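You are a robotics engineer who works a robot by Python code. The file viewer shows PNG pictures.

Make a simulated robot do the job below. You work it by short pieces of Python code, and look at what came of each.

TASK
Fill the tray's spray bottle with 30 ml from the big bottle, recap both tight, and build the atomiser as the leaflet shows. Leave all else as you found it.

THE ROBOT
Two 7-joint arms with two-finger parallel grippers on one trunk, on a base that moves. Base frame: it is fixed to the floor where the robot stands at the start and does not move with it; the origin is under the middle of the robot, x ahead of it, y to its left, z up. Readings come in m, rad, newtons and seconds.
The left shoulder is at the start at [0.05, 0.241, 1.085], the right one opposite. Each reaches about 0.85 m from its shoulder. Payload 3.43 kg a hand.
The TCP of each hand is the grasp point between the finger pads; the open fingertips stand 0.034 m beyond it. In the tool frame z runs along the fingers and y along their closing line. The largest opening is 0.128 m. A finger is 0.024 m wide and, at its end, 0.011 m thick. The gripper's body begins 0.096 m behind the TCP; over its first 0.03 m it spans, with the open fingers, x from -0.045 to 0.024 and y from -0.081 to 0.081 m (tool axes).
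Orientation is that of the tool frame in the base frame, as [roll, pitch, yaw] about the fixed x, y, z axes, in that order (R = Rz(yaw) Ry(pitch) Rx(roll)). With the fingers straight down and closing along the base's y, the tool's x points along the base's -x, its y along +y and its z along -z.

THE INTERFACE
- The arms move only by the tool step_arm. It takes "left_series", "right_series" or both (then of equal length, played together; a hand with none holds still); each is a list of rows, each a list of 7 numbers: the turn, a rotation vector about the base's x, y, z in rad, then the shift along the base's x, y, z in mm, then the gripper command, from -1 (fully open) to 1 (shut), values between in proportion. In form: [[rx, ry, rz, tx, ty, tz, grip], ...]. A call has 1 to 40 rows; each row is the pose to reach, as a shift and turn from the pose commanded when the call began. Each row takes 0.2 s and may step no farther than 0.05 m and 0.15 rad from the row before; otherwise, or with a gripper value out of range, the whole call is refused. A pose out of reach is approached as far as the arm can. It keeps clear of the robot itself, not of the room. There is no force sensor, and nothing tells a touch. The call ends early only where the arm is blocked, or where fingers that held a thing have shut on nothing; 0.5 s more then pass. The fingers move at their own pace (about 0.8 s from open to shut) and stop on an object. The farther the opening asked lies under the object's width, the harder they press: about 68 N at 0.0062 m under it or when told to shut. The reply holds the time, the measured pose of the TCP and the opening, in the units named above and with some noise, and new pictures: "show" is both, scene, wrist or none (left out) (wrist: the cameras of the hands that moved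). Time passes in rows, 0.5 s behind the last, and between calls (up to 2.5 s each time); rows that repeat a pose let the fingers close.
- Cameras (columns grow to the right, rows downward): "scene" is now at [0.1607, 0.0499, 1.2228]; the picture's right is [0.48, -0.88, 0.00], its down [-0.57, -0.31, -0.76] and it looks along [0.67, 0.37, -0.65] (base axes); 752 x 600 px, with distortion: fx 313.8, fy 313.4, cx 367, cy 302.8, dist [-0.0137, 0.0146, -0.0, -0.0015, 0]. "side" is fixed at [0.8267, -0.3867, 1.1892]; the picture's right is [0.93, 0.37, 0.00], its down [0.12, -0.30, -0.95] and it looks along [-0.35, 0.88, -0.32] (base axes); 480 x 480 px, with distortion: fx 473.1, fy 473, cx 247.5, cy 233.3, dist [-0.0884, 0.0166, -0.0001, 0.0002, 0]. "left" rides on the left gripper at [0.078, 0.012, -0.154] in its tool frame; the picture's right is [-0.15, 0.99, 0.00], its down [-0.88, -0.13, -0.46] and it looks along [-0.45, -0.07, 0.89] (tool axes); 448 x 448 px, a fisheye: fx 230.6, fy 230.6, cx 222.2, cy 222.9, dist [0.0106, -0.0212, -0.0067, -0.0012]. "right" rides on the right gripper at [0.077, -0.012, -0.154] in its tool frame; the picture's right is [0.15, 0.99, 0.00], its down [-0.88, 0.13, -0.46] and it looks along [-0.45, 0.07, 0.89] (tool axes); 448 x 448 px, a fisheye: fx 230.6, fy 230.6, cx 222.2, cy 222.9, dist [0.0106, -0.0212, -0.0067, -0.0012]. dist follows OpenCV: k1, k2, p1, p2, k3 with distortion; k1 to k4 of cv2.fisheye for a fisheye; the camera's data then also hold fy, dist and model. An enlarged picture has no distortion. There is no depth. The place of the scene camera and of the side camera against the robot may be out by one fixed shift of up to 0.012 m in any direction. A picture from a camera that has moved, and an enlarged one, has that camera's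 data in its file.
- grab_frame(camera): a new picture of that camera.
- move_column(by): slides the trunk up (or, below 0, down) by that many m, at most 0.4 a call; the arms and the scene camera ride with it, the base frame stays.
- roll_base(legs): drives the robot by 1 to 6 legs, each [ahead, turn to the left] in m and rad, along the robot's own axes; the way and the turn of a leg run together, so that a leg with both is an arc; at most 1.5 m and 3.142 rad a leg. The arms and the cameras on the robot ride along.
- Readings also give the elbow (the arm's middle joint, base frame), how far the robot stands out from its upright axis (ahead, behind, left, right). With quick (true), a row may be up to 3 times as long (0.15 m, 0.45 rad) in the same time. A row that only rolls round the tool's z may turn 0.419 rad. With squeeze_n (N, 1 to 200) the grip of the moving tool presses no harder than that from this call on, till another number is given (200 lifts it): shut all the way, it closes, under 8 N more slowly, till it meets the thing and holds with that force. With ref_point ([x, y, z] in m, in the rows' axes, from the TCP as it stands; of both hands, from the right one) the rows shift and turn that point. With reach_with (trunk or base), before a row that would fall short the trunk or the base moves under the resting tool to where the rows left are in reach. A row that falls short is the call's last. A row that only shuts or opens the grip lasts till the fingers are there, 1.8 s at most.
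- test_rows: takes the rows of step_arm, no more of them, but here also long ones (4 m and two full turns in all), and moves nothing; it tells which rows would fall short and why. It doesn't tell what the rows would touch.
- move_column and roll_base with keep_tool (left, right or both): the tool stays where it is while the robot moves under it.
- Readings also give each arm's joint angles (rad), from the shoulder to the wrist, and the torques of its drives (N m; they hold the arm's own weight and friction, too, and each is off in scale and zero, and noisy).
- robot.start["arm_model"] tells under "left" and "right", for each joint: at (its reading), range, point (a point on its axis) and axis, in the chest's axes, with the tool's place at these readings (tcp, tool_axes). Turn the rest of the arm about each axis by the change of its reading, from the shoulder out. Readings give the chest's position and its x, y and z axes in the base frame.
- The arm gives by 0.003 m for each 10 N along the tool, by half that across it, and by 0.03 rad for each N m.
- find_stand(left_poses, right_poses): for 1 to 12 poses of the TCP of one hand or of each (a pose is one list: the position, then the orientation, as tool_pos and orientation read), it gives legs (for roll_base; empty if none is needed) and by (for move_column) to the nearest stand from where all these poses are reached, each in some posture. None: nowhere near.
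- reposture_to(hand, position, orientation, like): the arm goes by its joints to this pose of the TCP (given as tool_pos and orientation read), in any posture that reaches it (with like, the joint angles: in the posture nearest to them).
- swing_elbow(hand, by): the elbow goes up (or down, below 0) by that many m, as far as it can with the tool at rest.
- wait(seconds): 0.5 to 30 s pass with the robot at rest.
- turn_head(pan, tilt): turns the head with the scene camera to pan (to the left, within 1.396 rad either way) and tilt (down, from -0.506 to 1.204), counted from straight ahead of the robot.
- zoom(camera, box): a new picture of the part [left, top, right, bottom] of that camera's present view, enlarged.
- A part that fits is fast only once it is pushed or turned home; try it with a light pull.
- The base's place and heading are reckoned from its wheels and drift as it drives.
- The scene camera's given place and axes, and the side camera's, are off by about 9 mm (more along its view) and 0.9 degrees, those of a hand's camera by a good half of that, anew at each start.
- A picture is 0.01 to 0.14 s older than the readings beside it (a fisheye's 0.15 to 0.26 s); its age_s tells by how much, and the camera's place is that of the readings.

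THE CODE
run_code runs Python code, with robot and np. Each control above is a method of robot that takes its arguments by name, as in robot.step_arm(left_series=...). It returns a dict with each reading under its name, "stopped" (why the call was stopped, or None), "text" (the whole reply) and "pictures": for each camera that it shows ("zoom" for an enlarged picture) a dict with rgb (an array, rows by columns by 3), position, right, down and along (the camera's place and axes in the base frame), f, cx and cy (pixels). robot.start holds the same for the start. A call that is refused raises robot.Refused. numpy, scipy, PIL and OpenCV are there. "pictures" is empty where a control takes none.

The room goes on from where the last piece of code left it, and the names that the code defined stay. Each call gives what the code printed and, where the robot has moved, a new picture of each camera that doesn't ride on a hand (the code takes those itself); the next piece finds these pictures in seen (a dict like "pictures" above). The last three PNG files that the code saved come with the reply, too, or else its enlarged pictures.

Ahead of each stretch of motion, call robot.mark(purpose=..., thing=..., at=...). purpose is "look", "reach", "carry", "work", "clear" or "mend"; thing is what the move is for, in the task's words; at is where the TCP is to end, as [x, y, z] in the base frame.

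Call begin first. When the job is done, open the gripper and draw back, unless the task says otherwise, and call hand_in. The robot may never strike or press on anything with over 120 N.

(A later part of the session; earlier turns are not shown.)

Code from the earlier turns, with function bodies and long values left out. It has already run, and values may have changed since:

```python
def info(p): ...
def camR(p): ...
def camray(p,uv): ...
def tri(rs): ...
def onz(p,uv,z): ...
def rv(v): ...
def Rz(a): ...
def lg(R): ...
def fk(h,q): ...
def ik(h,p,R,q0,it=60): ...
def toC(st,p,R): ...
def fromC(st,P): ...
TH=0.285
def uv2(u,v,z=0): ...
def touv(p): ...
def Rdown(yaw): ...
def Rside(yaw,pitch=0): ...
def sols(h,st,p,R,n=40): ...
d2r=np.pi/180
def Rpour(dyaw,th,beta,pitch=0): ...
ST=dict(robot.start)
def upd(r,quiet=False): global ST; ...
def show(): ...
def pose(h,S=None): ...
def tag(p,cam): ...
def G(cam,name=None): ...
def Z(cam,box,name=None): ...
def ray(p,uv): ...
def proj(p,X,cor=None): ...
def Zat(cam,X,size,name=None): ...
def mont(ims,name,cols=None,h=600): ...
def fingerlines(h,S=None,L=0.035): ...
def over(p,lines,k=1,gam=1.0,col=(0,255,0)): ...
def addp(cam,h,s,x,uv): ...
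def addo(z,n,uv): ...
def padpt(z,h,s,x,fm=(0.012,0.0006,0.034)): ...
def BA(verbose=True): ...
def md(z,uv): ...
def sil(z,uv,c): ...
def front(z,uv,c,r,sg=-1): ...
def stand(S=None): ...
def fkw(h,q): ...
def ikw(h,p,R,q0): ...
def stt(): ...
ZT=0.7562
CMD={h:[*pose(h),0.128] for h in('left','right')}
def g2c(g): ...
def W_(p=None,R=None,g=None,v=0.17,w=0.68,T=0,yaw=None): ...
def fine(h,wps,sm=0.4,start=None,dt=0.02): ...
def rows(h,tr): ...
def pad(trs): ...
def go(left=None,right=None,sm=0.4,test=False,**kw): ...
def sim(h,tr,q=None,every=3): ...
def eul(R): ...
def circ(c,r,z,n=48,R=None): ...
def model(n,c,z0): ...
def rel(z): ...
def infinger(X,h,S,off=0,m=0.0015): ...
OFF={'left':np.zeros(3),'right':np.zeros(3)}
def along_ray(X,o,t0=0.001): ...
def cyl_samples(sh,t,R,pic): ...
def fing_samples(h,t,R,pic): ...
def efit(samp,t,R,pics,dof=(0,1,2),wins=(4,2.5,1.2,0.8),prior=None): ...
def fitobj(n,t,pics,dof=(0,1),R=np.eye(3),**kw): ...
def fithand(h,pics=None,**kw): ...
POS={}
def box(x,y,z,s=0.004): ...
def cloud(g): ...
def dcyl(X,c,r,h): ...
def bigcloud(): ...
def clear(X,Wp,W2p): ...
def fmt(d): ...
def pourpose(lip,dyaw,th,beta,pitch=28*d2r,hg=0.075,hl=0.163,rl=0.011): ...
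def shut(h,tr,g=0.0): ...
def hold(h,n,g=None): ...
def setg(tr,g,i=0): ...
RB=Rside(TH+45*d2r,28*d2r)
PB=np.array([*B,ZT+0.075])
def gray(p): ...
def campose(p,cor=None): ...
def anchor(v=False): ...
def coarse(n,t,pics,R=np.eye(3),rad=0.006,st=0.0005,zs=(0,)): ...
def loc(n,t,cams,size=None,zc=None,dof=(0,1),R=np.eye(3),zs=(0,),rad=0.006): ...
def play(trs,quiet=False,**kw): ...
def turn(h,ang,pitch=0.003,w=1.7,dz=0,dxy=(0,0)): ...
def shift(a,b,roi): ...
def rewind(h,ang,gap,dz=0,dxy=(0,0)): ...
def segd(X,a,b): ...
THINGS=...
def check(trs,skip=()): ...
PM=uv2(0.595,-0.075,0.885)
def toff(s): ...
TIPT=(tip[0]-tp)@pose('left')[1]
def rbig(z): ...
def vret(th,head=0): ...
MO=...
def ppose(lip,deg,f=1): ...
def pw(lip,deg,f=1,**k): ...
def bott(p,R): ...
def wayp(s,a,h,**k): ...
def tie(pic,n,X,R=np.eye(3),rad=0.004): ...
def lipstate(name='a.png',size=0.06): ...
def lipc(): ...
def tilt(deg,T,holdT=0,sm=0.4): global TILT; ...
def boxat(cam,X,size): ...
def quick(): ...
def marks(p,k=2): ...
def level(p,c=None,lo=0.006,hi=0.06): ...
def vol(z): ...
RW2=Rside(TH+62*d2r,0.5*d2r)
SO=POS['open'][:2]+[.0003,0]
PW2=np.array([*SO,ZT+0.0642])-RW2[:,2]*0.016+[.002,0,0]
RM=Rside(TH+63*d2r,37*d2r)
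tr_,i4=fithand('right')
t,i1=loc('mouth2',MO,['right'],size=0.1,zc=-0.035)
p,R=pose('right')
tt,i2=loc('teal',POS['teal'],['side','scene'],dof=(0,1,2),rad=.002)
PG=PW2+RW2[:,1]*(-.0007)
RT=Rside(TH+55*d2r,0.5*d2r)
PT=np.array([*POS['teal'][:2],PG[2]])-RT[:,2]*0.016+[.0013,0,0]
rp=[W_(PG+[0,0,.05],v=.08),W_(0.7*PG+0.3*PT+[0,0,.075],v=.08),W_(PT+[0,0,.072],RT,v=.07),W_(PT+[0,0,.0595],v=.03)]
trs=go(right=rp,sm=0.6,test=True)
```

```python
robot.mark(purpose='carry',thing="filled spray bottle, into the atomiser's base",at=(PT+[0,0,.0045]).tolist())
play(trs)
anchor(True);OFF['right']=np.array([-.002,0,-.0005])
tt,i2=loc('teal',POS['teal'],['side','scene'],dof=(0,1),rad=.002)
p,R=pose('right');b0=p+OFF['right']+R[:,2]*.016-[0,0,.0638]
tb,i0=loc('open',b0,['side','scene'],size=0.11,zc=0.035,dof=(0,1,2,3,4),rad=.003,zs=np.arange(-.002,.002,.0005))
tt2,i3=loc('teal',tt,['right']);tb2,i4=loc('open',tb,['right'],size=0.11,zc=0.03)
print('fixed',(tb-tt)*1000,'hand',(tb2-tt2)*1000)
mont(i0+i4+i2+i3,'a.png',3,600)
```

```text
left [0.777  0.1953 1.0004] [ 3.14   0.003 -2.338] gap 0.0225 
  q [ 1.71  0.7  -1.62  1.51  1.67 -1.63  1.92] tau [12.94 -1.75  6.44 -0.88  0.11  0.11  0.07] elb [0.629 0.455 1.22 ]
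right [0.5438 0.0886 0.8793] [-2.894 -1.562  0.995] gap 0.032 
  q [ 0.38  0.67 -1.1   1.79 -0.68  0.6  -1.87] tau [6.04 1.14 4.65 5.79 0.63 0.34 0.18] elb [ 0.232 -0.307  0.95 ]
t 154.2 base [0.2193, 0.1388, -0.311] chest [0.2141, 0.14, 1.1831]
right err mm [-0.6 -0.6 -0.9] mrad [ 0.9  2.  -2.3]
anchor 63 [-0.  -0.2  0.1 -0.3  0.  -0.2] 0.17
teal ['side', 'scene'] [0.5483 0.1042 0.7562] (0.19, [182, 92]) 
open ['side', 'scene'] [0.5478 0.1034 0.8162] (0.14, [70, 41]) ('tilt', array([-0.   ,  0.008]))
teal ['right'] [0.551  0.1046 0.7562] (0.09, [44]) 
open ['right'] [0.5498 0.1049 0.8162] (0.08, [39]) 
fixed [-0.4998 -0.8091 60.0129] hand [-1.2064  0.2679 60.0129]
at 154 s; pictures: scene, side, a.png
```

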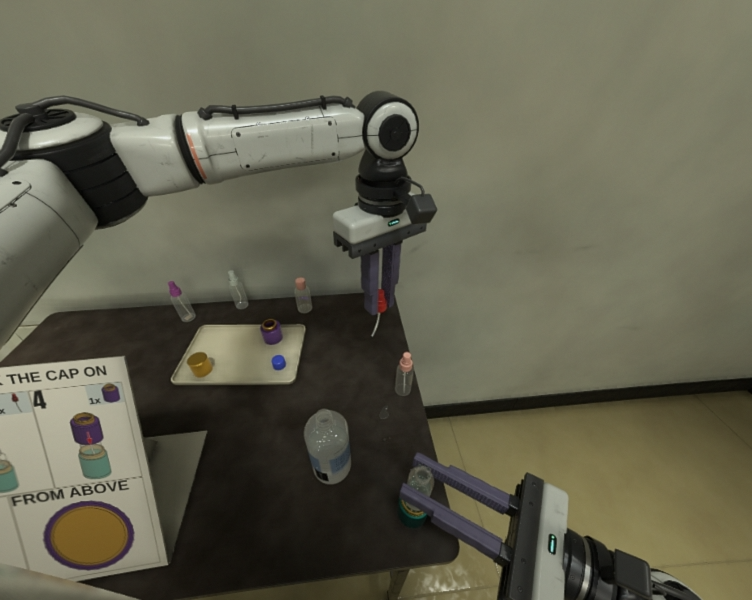

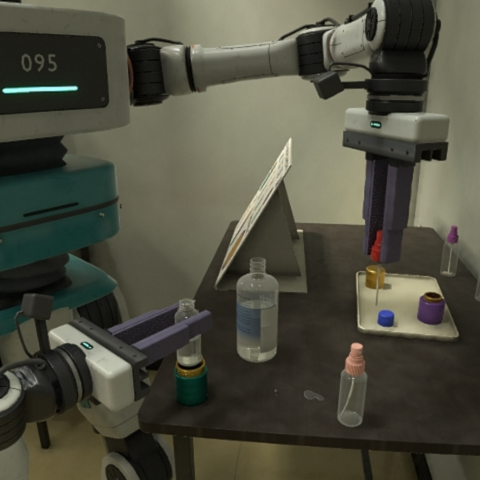

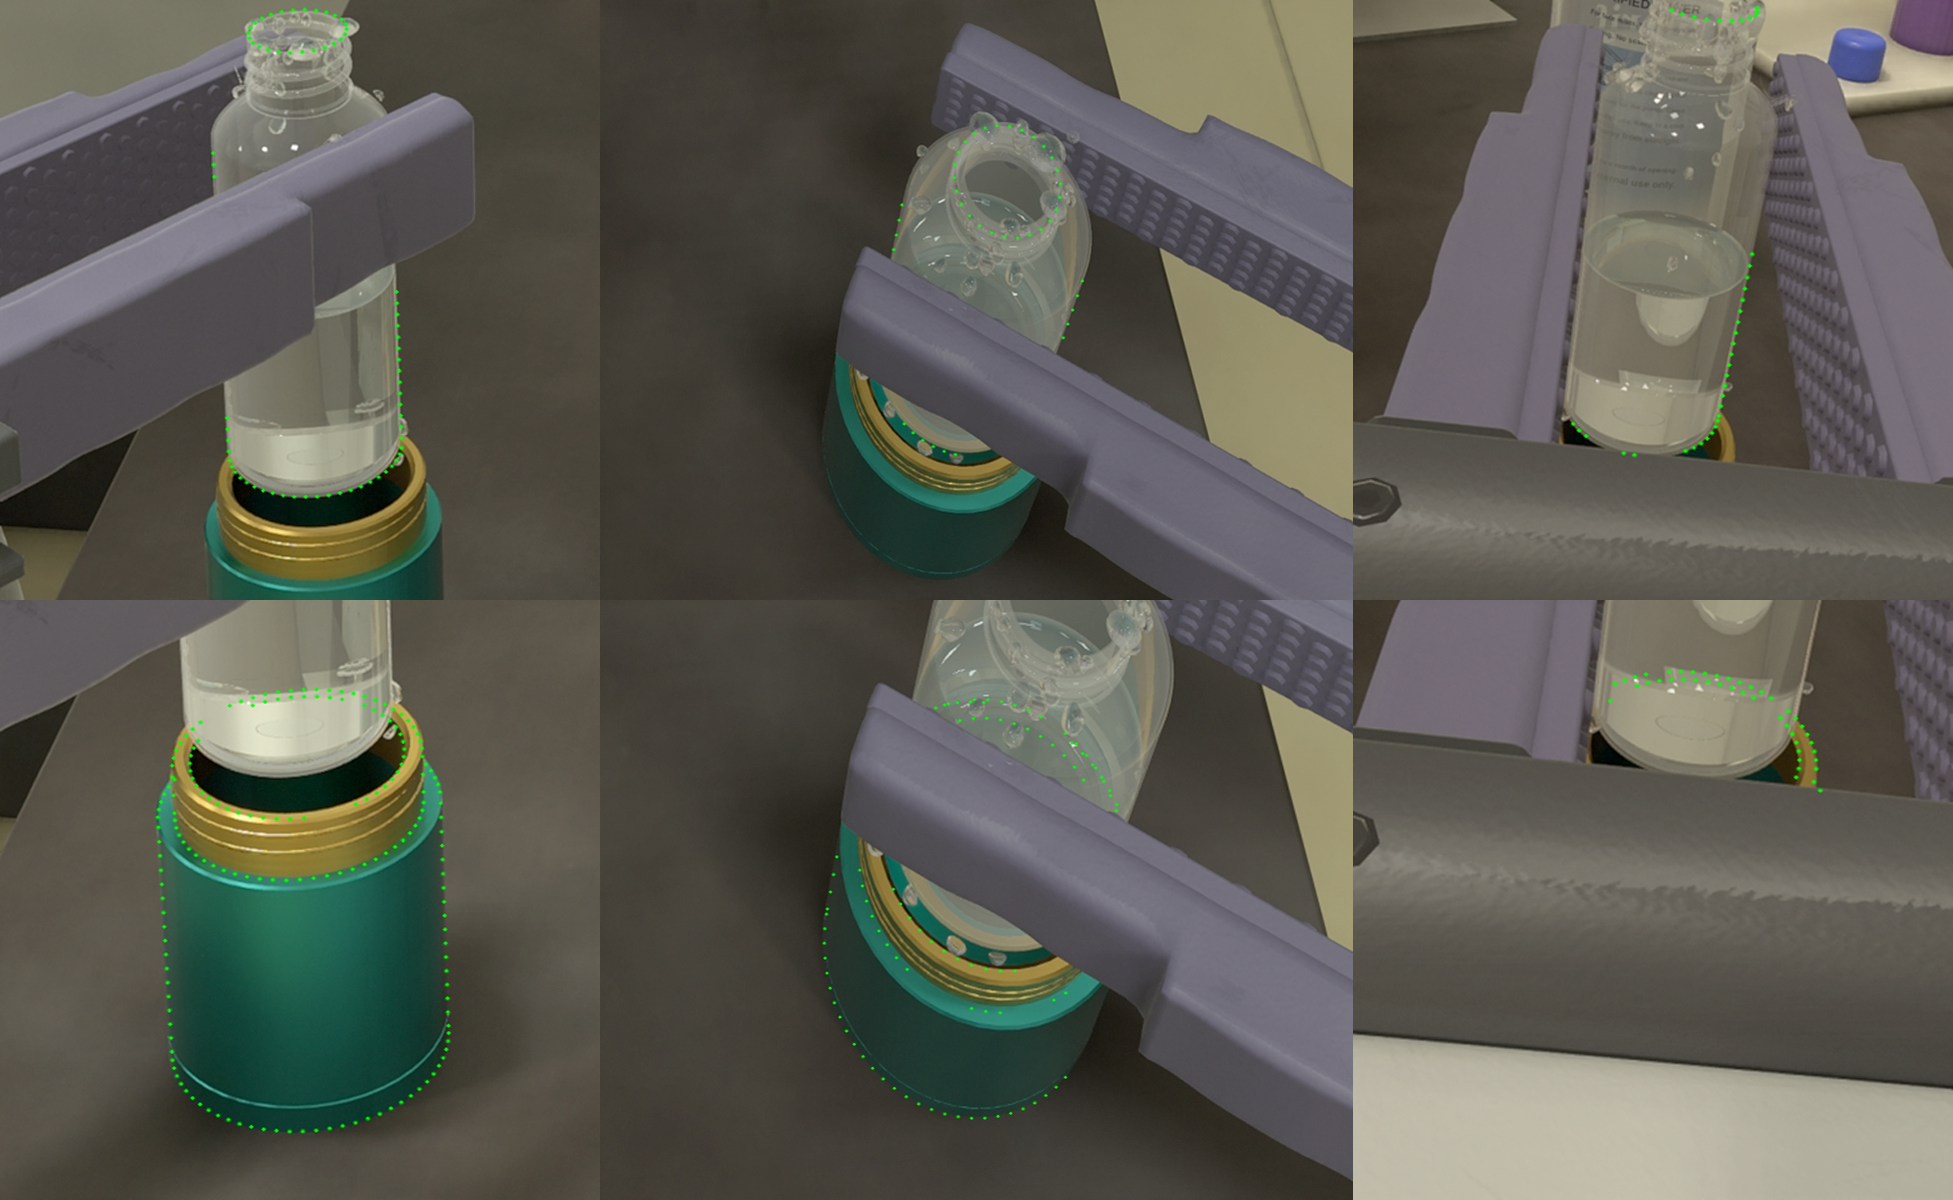

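```python
c0=CMD['right'][0].copy()
go(right=[W_(c0+[.0007,.0006,-.003],v=.015),W_(c0+[.0007,.0006,-.012],v=.015)],sm=0.2)
e=pose('right')[0][2]-CMD['right'][0][2]
anchor();tt,i2=loc('teal',POS['teal'],['side','scene'],dof=(0,1),rad=.002)
tm,i0=loc('mouth',tb+[.0007,.0013,.0883-.012],['side','scene'],dof=(0,1,2),rad=.003,zs=np.arange(-.002,.006,.0005)) if False else (None,[])
mont(i2+[Zat('side',tt+[0,0,.08],0.15)],'a.png',3,600)
```

```text
left [0.777  0.1952 1.0004] [ 3.14   0.003 -2.338] gap 0.0225 
  q [ 1.71  0.7  -1.62  1.51  1.67 -1.63  1.92] tau [13.16 -1.18  6.34 -0.94  0.15  0.1   0.04] elb [0.629 0.455 1.22 ]
right [0.5436 0.0915 0.8678] [-2.94  -1.562  1.044] gap 0.032 
  q [ 0.36  0.65 -1.09  1.75 -0.68  0.62 -1.9 ] tau [5.33 1.   4.48 5.12 0.67 0.47 0.18] elb [ 0.23  -0.299  0.948]
t 155.7 base [0.2193, 0.1388, -0.311] chest [0.2141, 0.14, 1.1831]
right err mm [-1.5  1.7 -0.4] mrad [0.7 1.6 0.7]
teal ['side', 'scene'] [0.5478 0.1047 0.7562] (0.2, [169, 89])
at 156 s; pictures: scene, side, a.png
```

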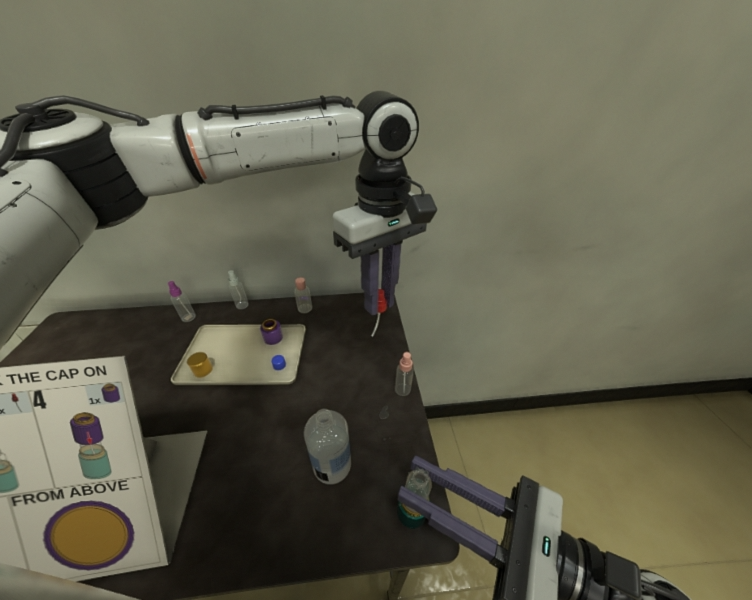

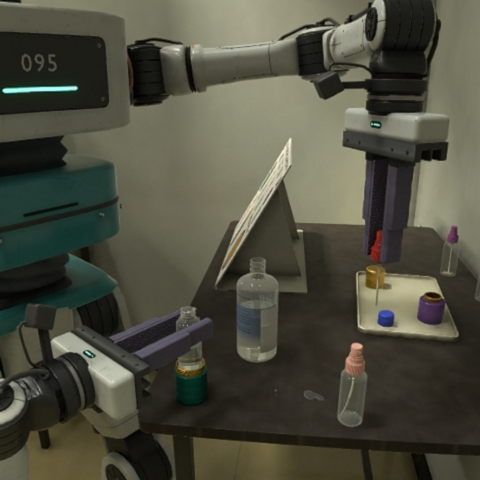

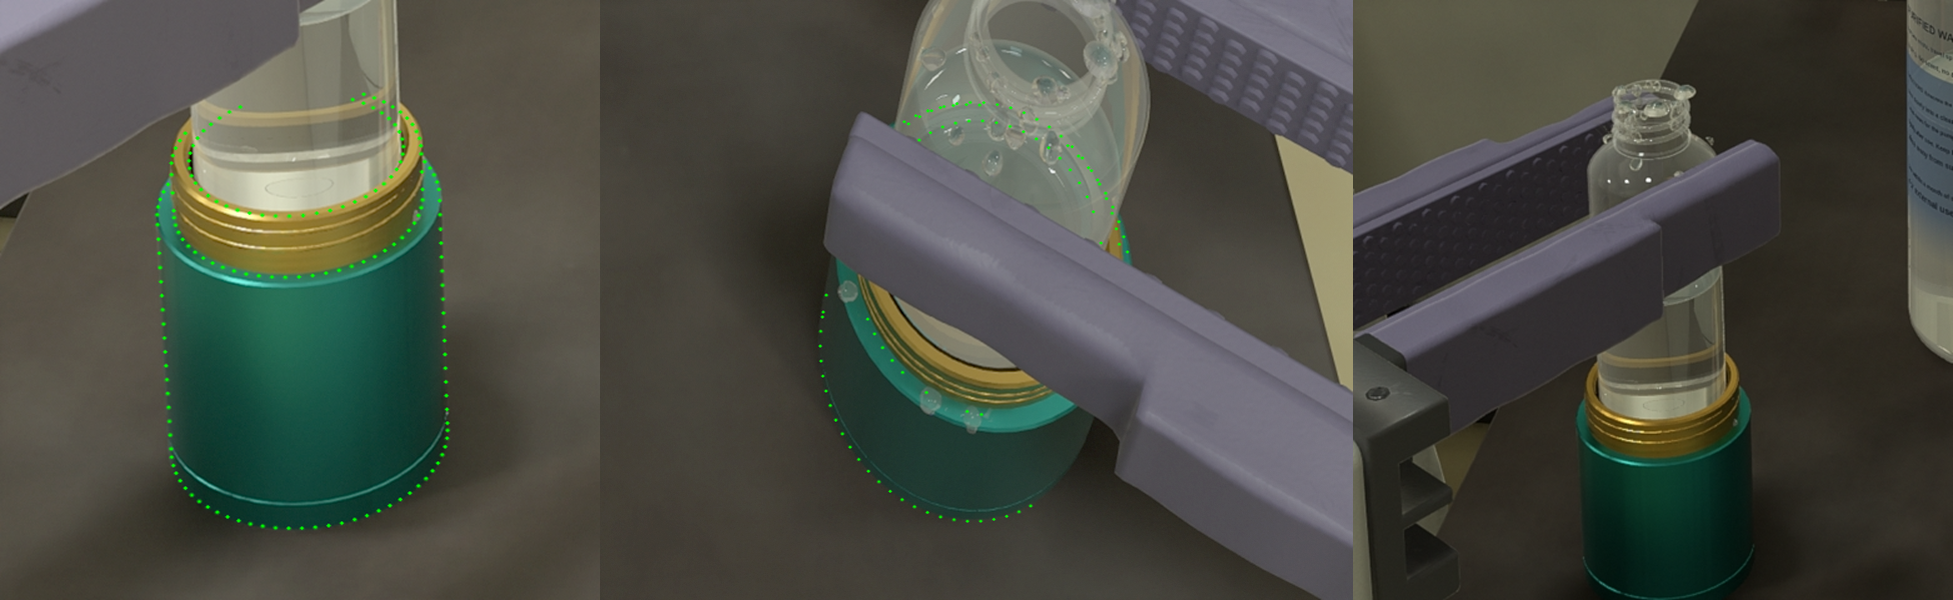

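```python
c0=CMD['right'][0].copy()
go(right=[W_(c0+[0,0,-.038],v=.035),W_(c0+[0,0,-.0455],v=.012)],sm=0.2)
anchor();tt,i2=loc('teal',POS['teal'],['side','scene'],dof=(0,1),rad=.002)
MP={c:Zat(c,tt+[0,0,.0925],0.045) for c in('side','scene')}
MO2,_,i0,q=fitobj('mouth',coarse('mouth',tt+[0,0,.0925],list(MP.values()),rad=0.002,zs=np.arange(-.003,.003,.0005)),list(MP.values()),(0,1,2),wins=(.6,.4));print('mouth',MO2,q,'floor',MO2[2]-MO[2])
t,i4=fithand('right')
mont(i2+i0+[Zat('side',tt+[0,0,.05],0.12)],'a.png',3,600)
```

```text
left [0.7767 0.1952 1.0005] [ 3.14   0.003 -2.338] gap 0.0225 
  q [ 1.71  0.7  -1.62  1.51  1.67 -1.62  1.92] tau [12.84 -1.21  6.59 -1.15  0.1   0.11  0.07] elb [0.629 0.455 1.22 ]
right [0.5458 0.091  0.8263] [-2.841 -1.564  0.942] gap 0.032 
  q [ 0.3   0.57 -1.06  1.59 -0.66  0.72 -2.01] tau [4.12 2.27 3.34 2.49 0.01 0.01 0.11] elb [ 0.226 -0.278  0.928]
t 158.0 base [0.2193, 0.1388, -0.311] chest [0.2137, 0.14, 1.1832]
right err mm [0.7 1.2 3.6] mrad [ 2.8  1.2 -2.3]
teal ['side', 'scene'] [0.548  0.105  0.7562] (0.13, [58, 86]) 
mouth [0.5486 0.1054 0.8504] (0.1, [45, 49]) floor 0.0058036993906361856
right true [0.5436 0.0907 0.8261] true-read [-2.2 -0.3 -0.2] true-cmd [-1.5  0.8  3.4] (0.11, [104, 107])
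at 158 s; pictures: scene, side, a.png
```

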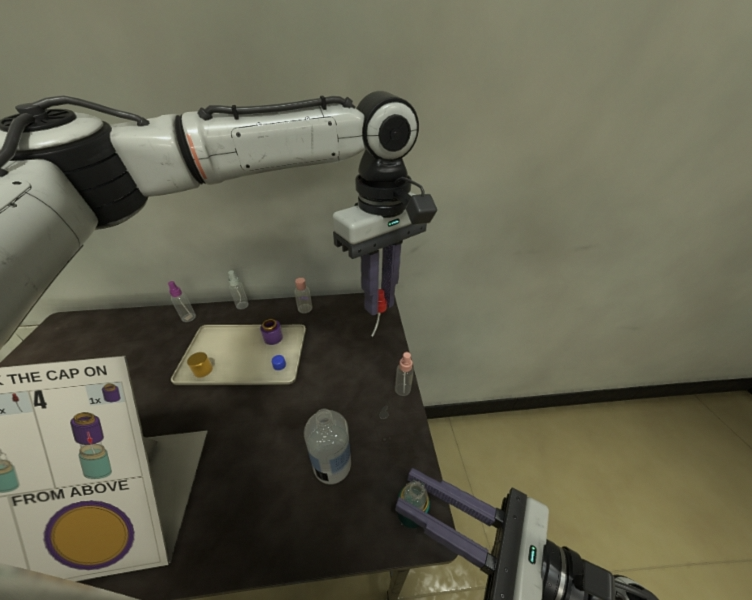

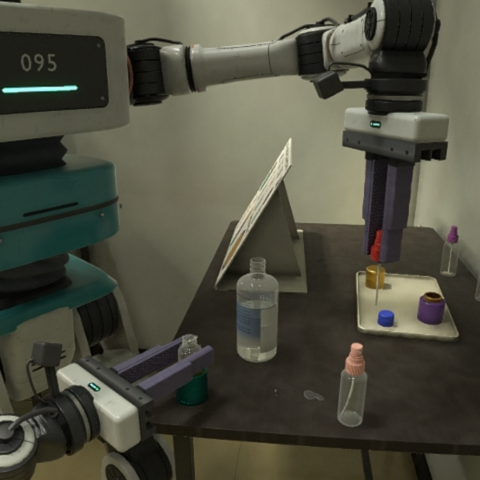

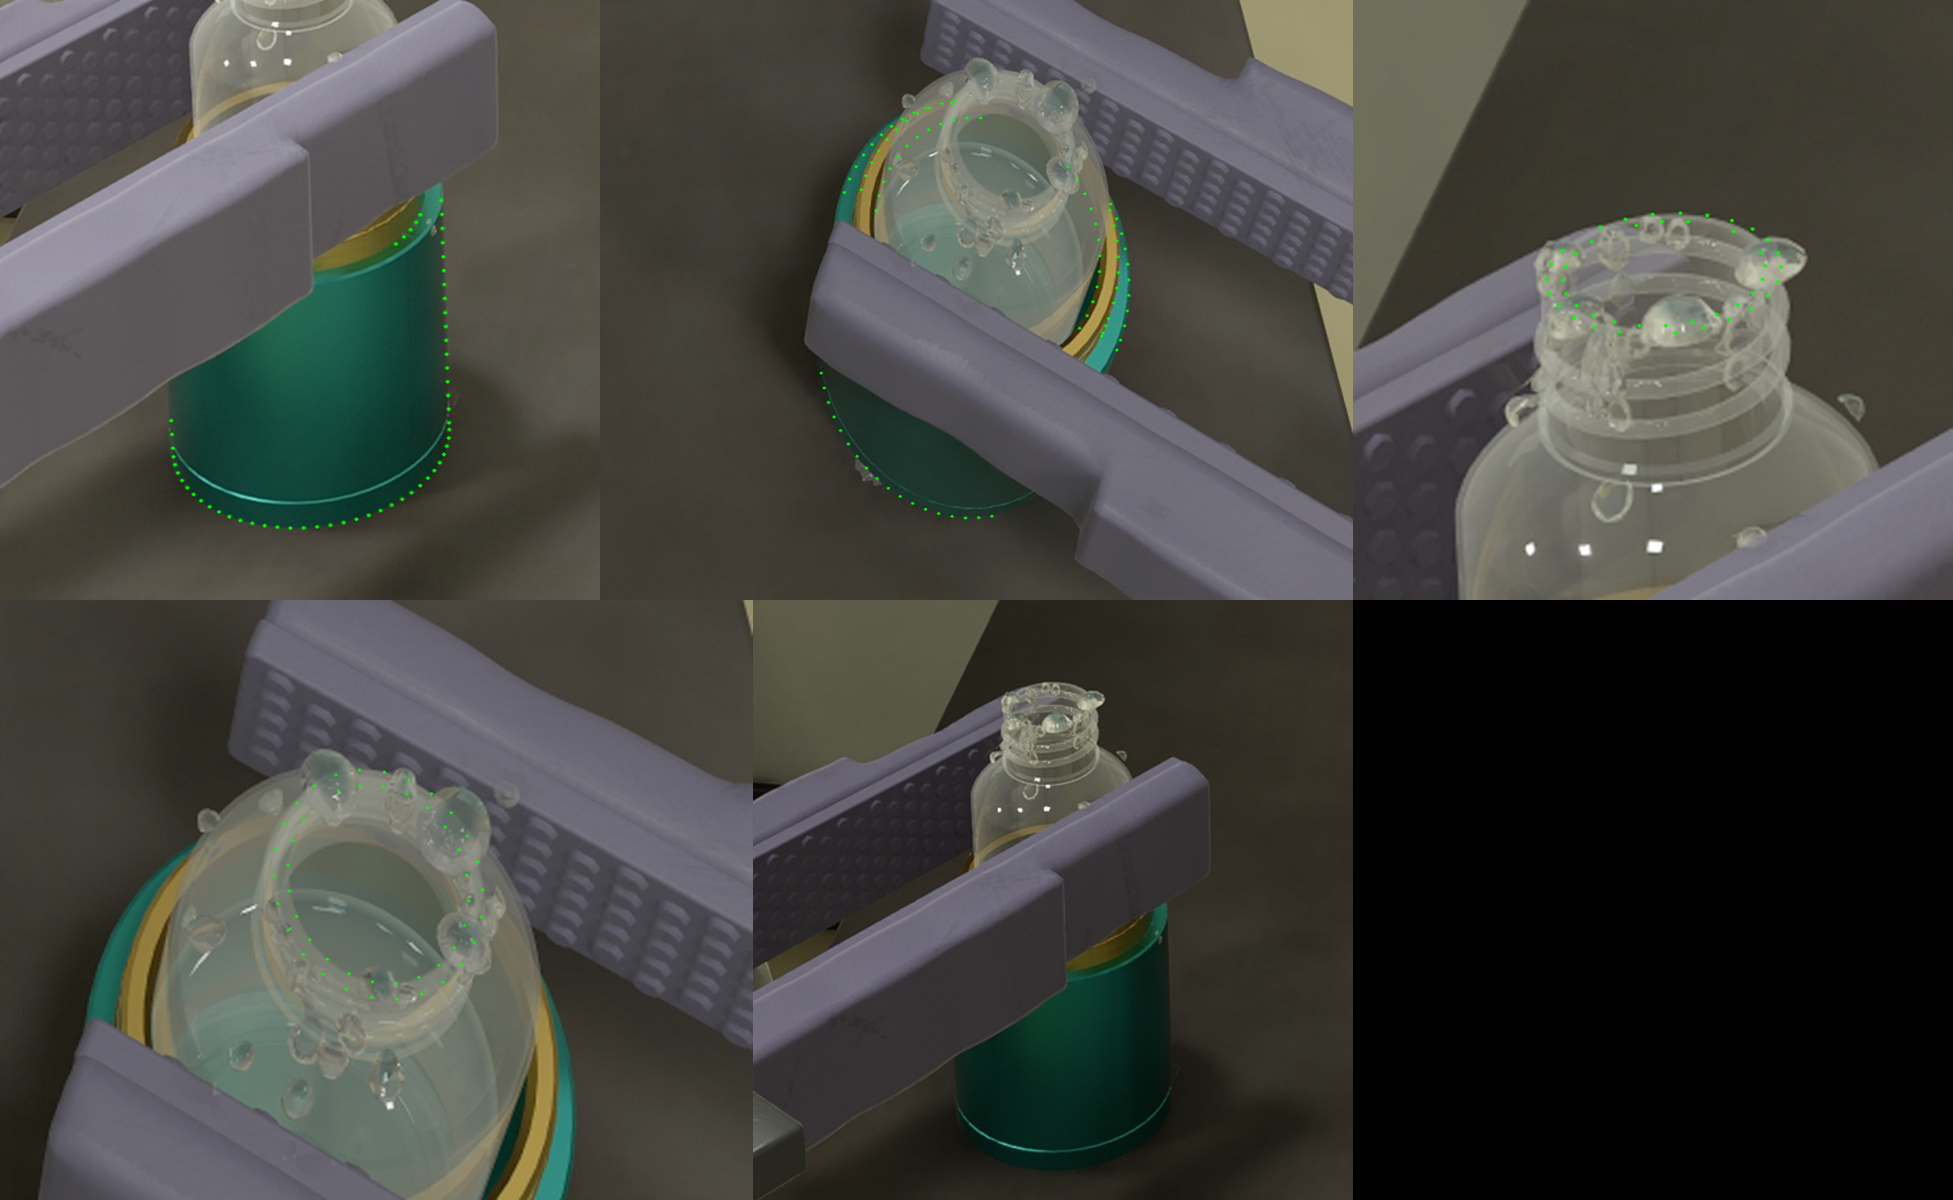

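```python
BXm=boxat('side',tt+[0,0,.05],0.12);ref=Z('side',BXm);c0=CMD['right'][0].copy()
robot.mark(purpose='work',thing="spray bottle: press home in the base",at=c0.tolist())
go(right=[W_(c0+[0,0,-.005],v=.012)],sm=0.2)
now=Z('side',BXm);print('neck',shift(ref,now,(190,60,290,135)),'base',shift(ref,now,(150,380,350,465)))
mont([ref,now],'a.png',2,600)
```

```text
left [0.7764 0.1951 1.0008] [ 3.14   0.003 -2.338] gap 0.0225 
  q [ 1.71  0.7  -1.62  1.51  1.67 -1.62  1.92] tau [12.65 -1.3   6.44 -0.86  0.15  0.11  0.06] elb [0.629 0.455 1.22 ]
right [0.5459 0.0913 0.826 ] [ 0.393 -1.567 -2.287] gap 0.0321 
  q [ 0.3   0.56 -1.05  1.58 -0.66  0.73 -2.02] tau [ 1.2   3.99  0.71 -0.67 -1.24 -1.02  0.07] elb [ 0.229 -0.277  0.927]
t 158.8 base [0.2193, 0.1388, -0.311] chest [0.214, 0.1388, 1.185]
right err mm [0.8 1.5 8.3] mrad [11.1 -5.3  2.7]
neck (array([-0.6936,  0.5497], dtype=float32), 0.89) base (array([0.064 , 0.1015], dtype=float32), 0.99)
at 159 s; pictures: scene, side, a.png
```

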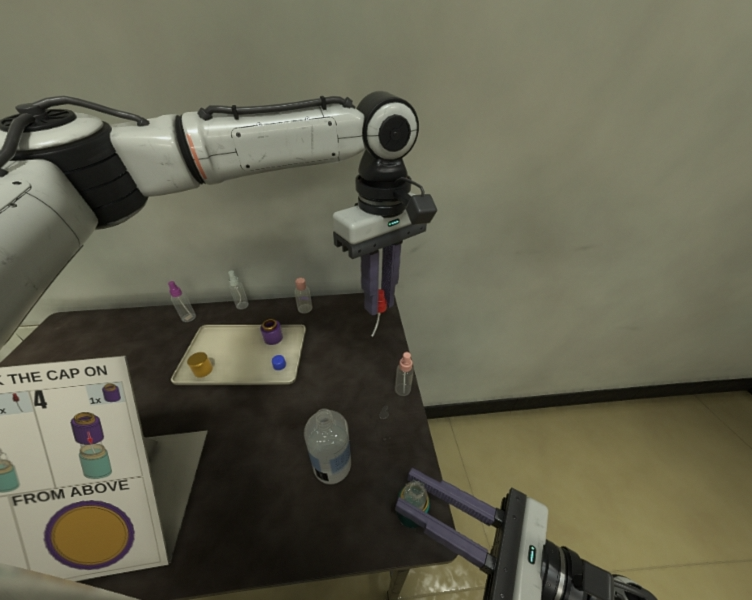

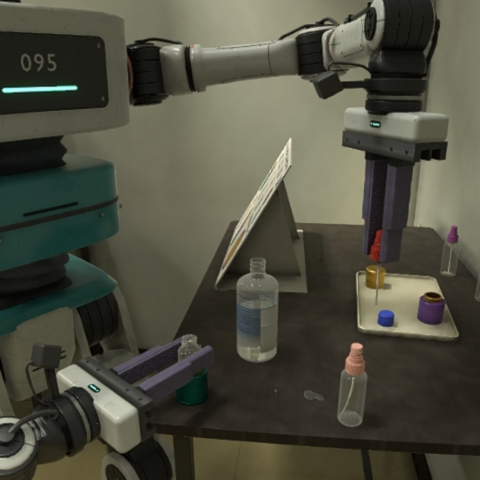

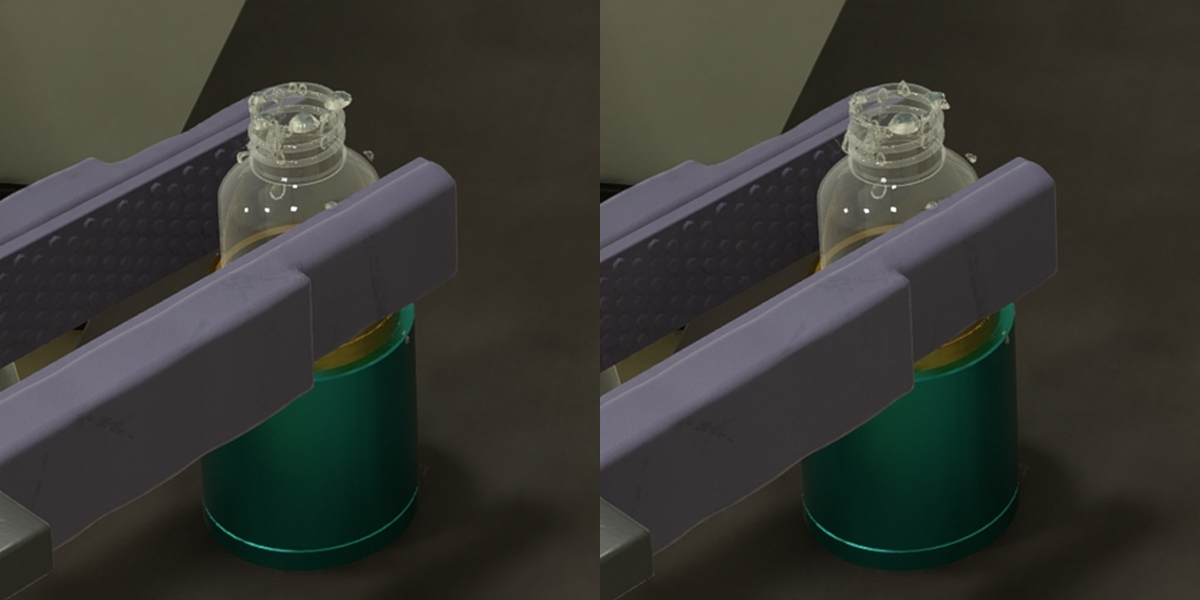

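```python
THINGS['spray']=[MO2[:2],.0162,.094];THINGS['teal'][0]=tt[:2];POS['teal']=tt
RL=Rdown(0.8);TIPo=RL@(TIPT+[.0005,0,.0358])
PL=MO2+[0,0,.009]-TIPo+[.002,0,0]
trs=go(left=[W_(PL+[.01,0,.025],v=.14),W_(PL,RL,v=.05)],right=[W_(CMD['right'][0]+[0,0,.0078],v=.015)],sm=0.6,test=True);check(trs,skip=('spray','teal'))
robot.mark(purpose='carry',thing="pump, onto the spray bottle",at=[float(MO2[0]),float(MO2[1]),0.879])
play(trs,squeeze_n=35)
anchor();OFF['left']=np.array([-.002,0,0]);p,R=pose('left');tipw=p+OFF['left']+R@(TIPT+[.0005,0,.0360])
TP={c:Zat(c,MO2+[0,0,.012],0.06) for c in('side','right','left','scene')}
mont([over(TP[c],[circ(MO2,.0089,MO2[2]),circ(tipw,.0015,tipw[2])] if c in('side','scene') else [],1,.75) for c in TP],'a.png',2,600)
```

```text
{'left': 15, 'right': 6} every row is in reach
left 15 q [ 1.69  0.46 -1.63  2.1   1.66 -1.51  2.74] {'lim': 0.257, 'j6': 1.512, 'arm-leaf': 0.14, 'hand-leaf': 0.253, 'table': 0.176, 'pink': 0.097, 'big': 0.092, 'bigneck': 0.091, 'purple': 0.281, 'gold': 0.374, 'bluecap': 0.258}
right 15 q [ 0.3   0.57 -1.06  1.59 -0.67  0.72 -2.01] {'lim': 0.924, 'j6': 0.715, 'arm-leaf': 0.519, 'hand-leaf': 0.325, 'table': 0.05, 'pink': 0.167, 'big': 0.095, 'bigneck': 0.113, 'purple': 0.415, 'gold': 0.463, 'bluecap': 0.343}
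hand-hand 0.103
left [0.553  0.0937 0.9665] [ 3.139 -0.001 -2.341] gap 0.0225 
  q [ 1.7   0.46 -1.63  2.09  1.67 -1.51  2.74] tau [ 9.9  -0.03  5.9  -0.85  0.12  0.19  0.01] elb [0.642 0.378 1.219]
right [0.5446 0.0885 0.8255] [-2.921 -1.562  1.027] gap 0.032 
  q [ 0.3   0.58 -1.06  1.6  -0.67  0.72 -2.  ] tau [5.58 0.58 3.92 5.16 0.67 0.56 0.16] elb [ 0.226 -0.279  0.93 ]
t 162.0 base [0.2193, 0.1388, -0.311] chest [0.215, 0.14, 1.1847]
left err mm [ 0.8 -0.8  0.3] mrad [1.1 2.6 0.6]
right err mm [-0.5 -1.3  0. ] mrad [0.7 1.8 2.7]
at 162 s; pictures: scene, side, a.png
```

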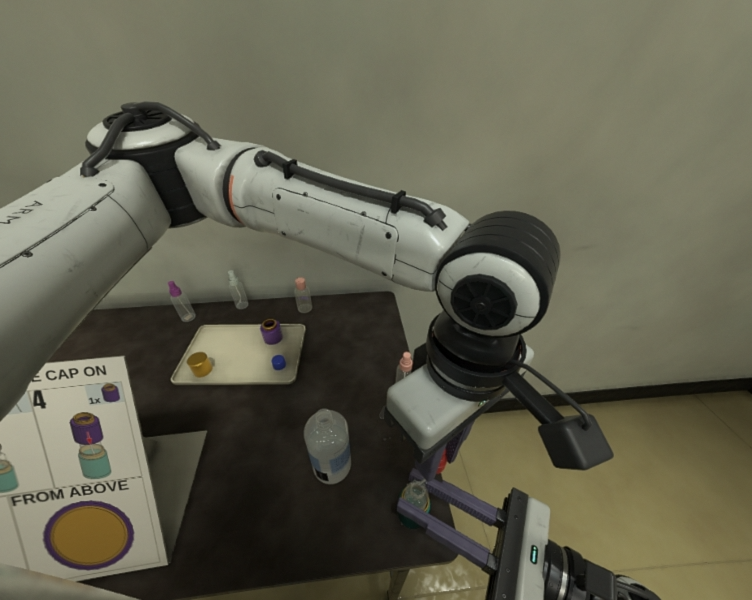

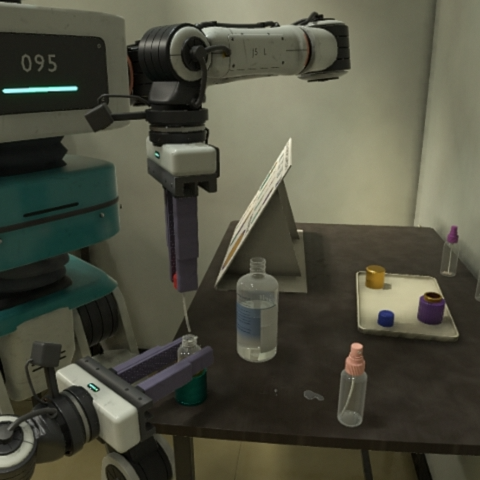

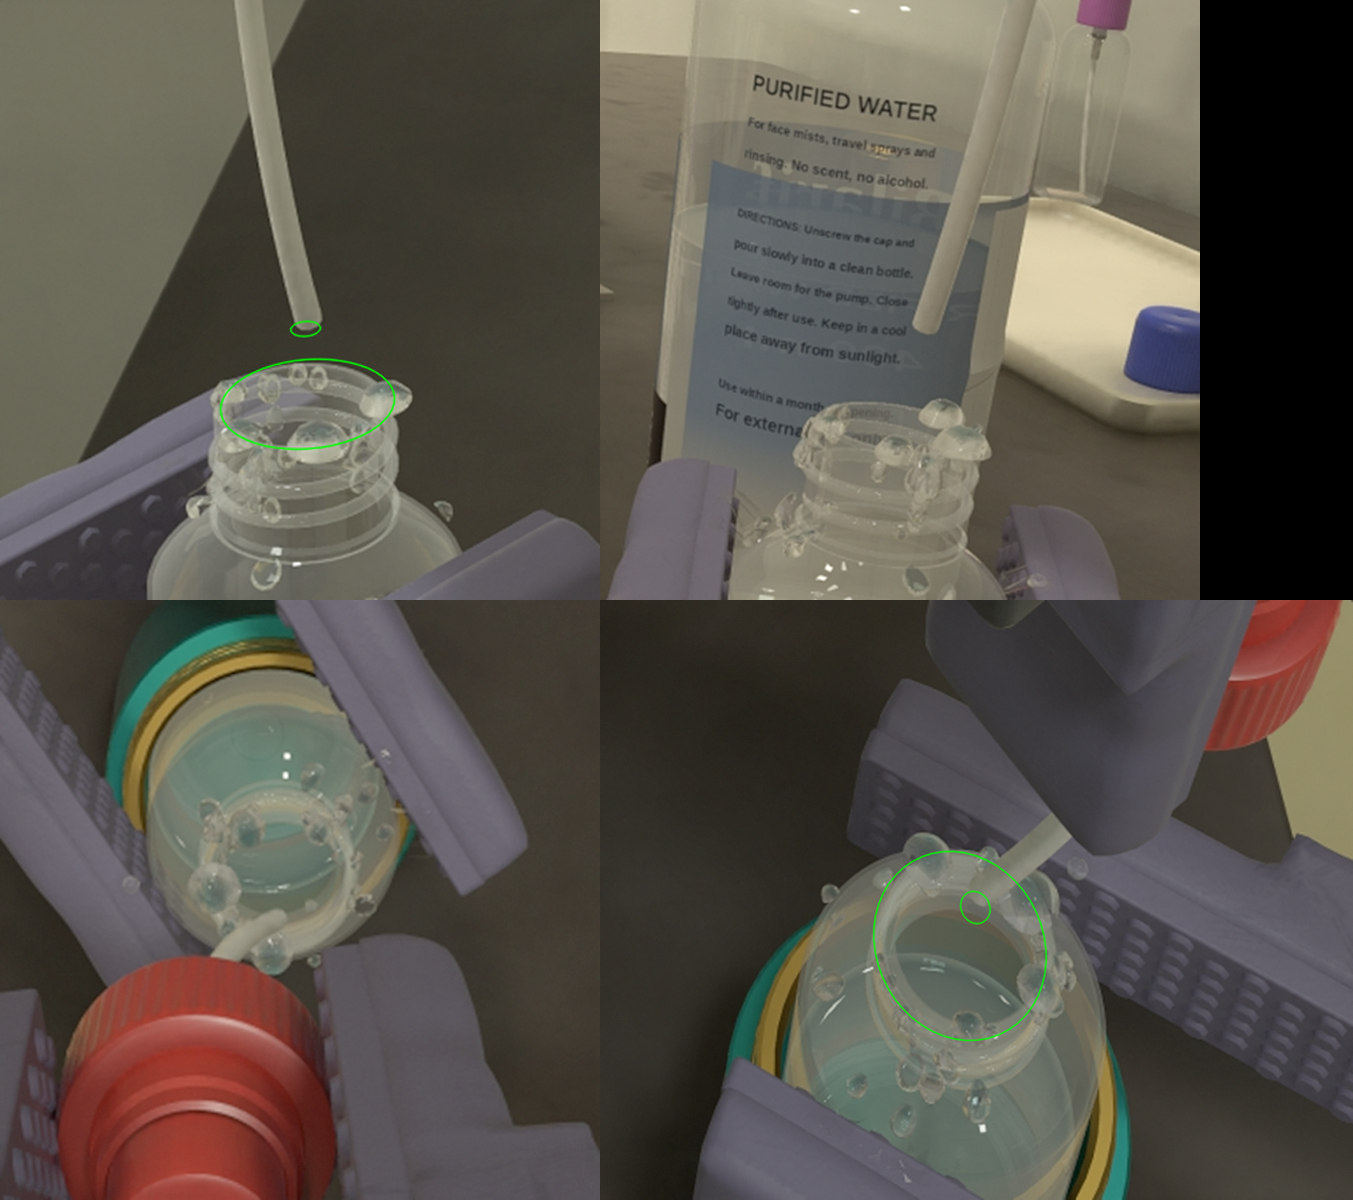

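```python
MO2=np.array([0.5479,0.1045,0.8503]);dr=np.r_[TIPo[:2],0];dr/=np.linalg.norm(dr);LOFF=np.array([-.0012,-.0010,.0005])
lp=[W_(MO2+[0,0,s+.0358]-dr*toff(s+.004)*0.95-LOFF-RL@[.0005,0,0],v=0.04) for s in np.arange(0.075,0.0049,-0.007)]
go(left=lp)
def pumpstate(name='a.png'):
    anchor();p,R=pose('left');g=p+OFF['left']+R@[.0005,0,.0360]
    tp,i0=loc('pump',g,['side','scene'],dof=(0,1,2),rad=0.002,zs=np.arange(-.0015,.0016,.0005),zc=0.005)
    t,i1=loc('pump',tp+[.002,0,0],['right'],zc=0,dof=(0,1,2),rad=0.003,zs=np.arange(-.0015,.0016,.0005));t2,i2=loc('pump',tp+[.002,0,0],['left'],zc=0,size=.06)
    print('pump in tool',(t2-p)@R*1000)
    mont(i0+i1+i2,name,2,700);return tp
tp=pumpstate()
MP={c:Zat(c,MO2,0.045) for c in('side','scene','right')}
mont([over(MP[c],[circ(MO2,.0089,MO2[2]),circ(tp,.01175,tp[2])] if c!='right' else [],1,.75) for c in MP],'b.png',3,600)
```

```text
left [0.5493 0.1038 0.8903] [ 3.139 -0.001 -2.341] gap 0.0225 
  q [ 1.57  0.47 -1.78  2.12  1.47 -1.4   2.77] tau [ 9.95 -0.07  6.04  0.38  0.09  0.08  0.02] elb [0.645 0.385 1.18 ]
right [0.5445 0.0885 0.8255] [-2.952 -1.562  1.055] gap 0.032 
  q [ 0.3   0.57 -1.06  1.59 -0.67  0.72 -2.01] tau [5.16 1.16 4.13 5.23 0.63 0.46 0.2 ] elb [ 0.228 -0.278  0.928]
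t 164.8 base [0.2193, 0.1388, -0.311] chest [0.2148, 0.1403, 1.1851]
left err mm [-0.1 -2.1 -0.3] mrad [1.1 2.6 0.6]
pump ['side', 'scene'] [0.5464 0.1048 0.8547] (0.03, [10, 12]) 
pump ['right'] [0.5474 0.101  0.8558] (0.08, [37]) 
pump ['left'] [0.5488 0.1035 0.8547] (0.09, [30]) 
pump in tool [ 0.5497  0.0375 35.6434]
at 165 s; pictures: scene, side, a.png, b.png
```

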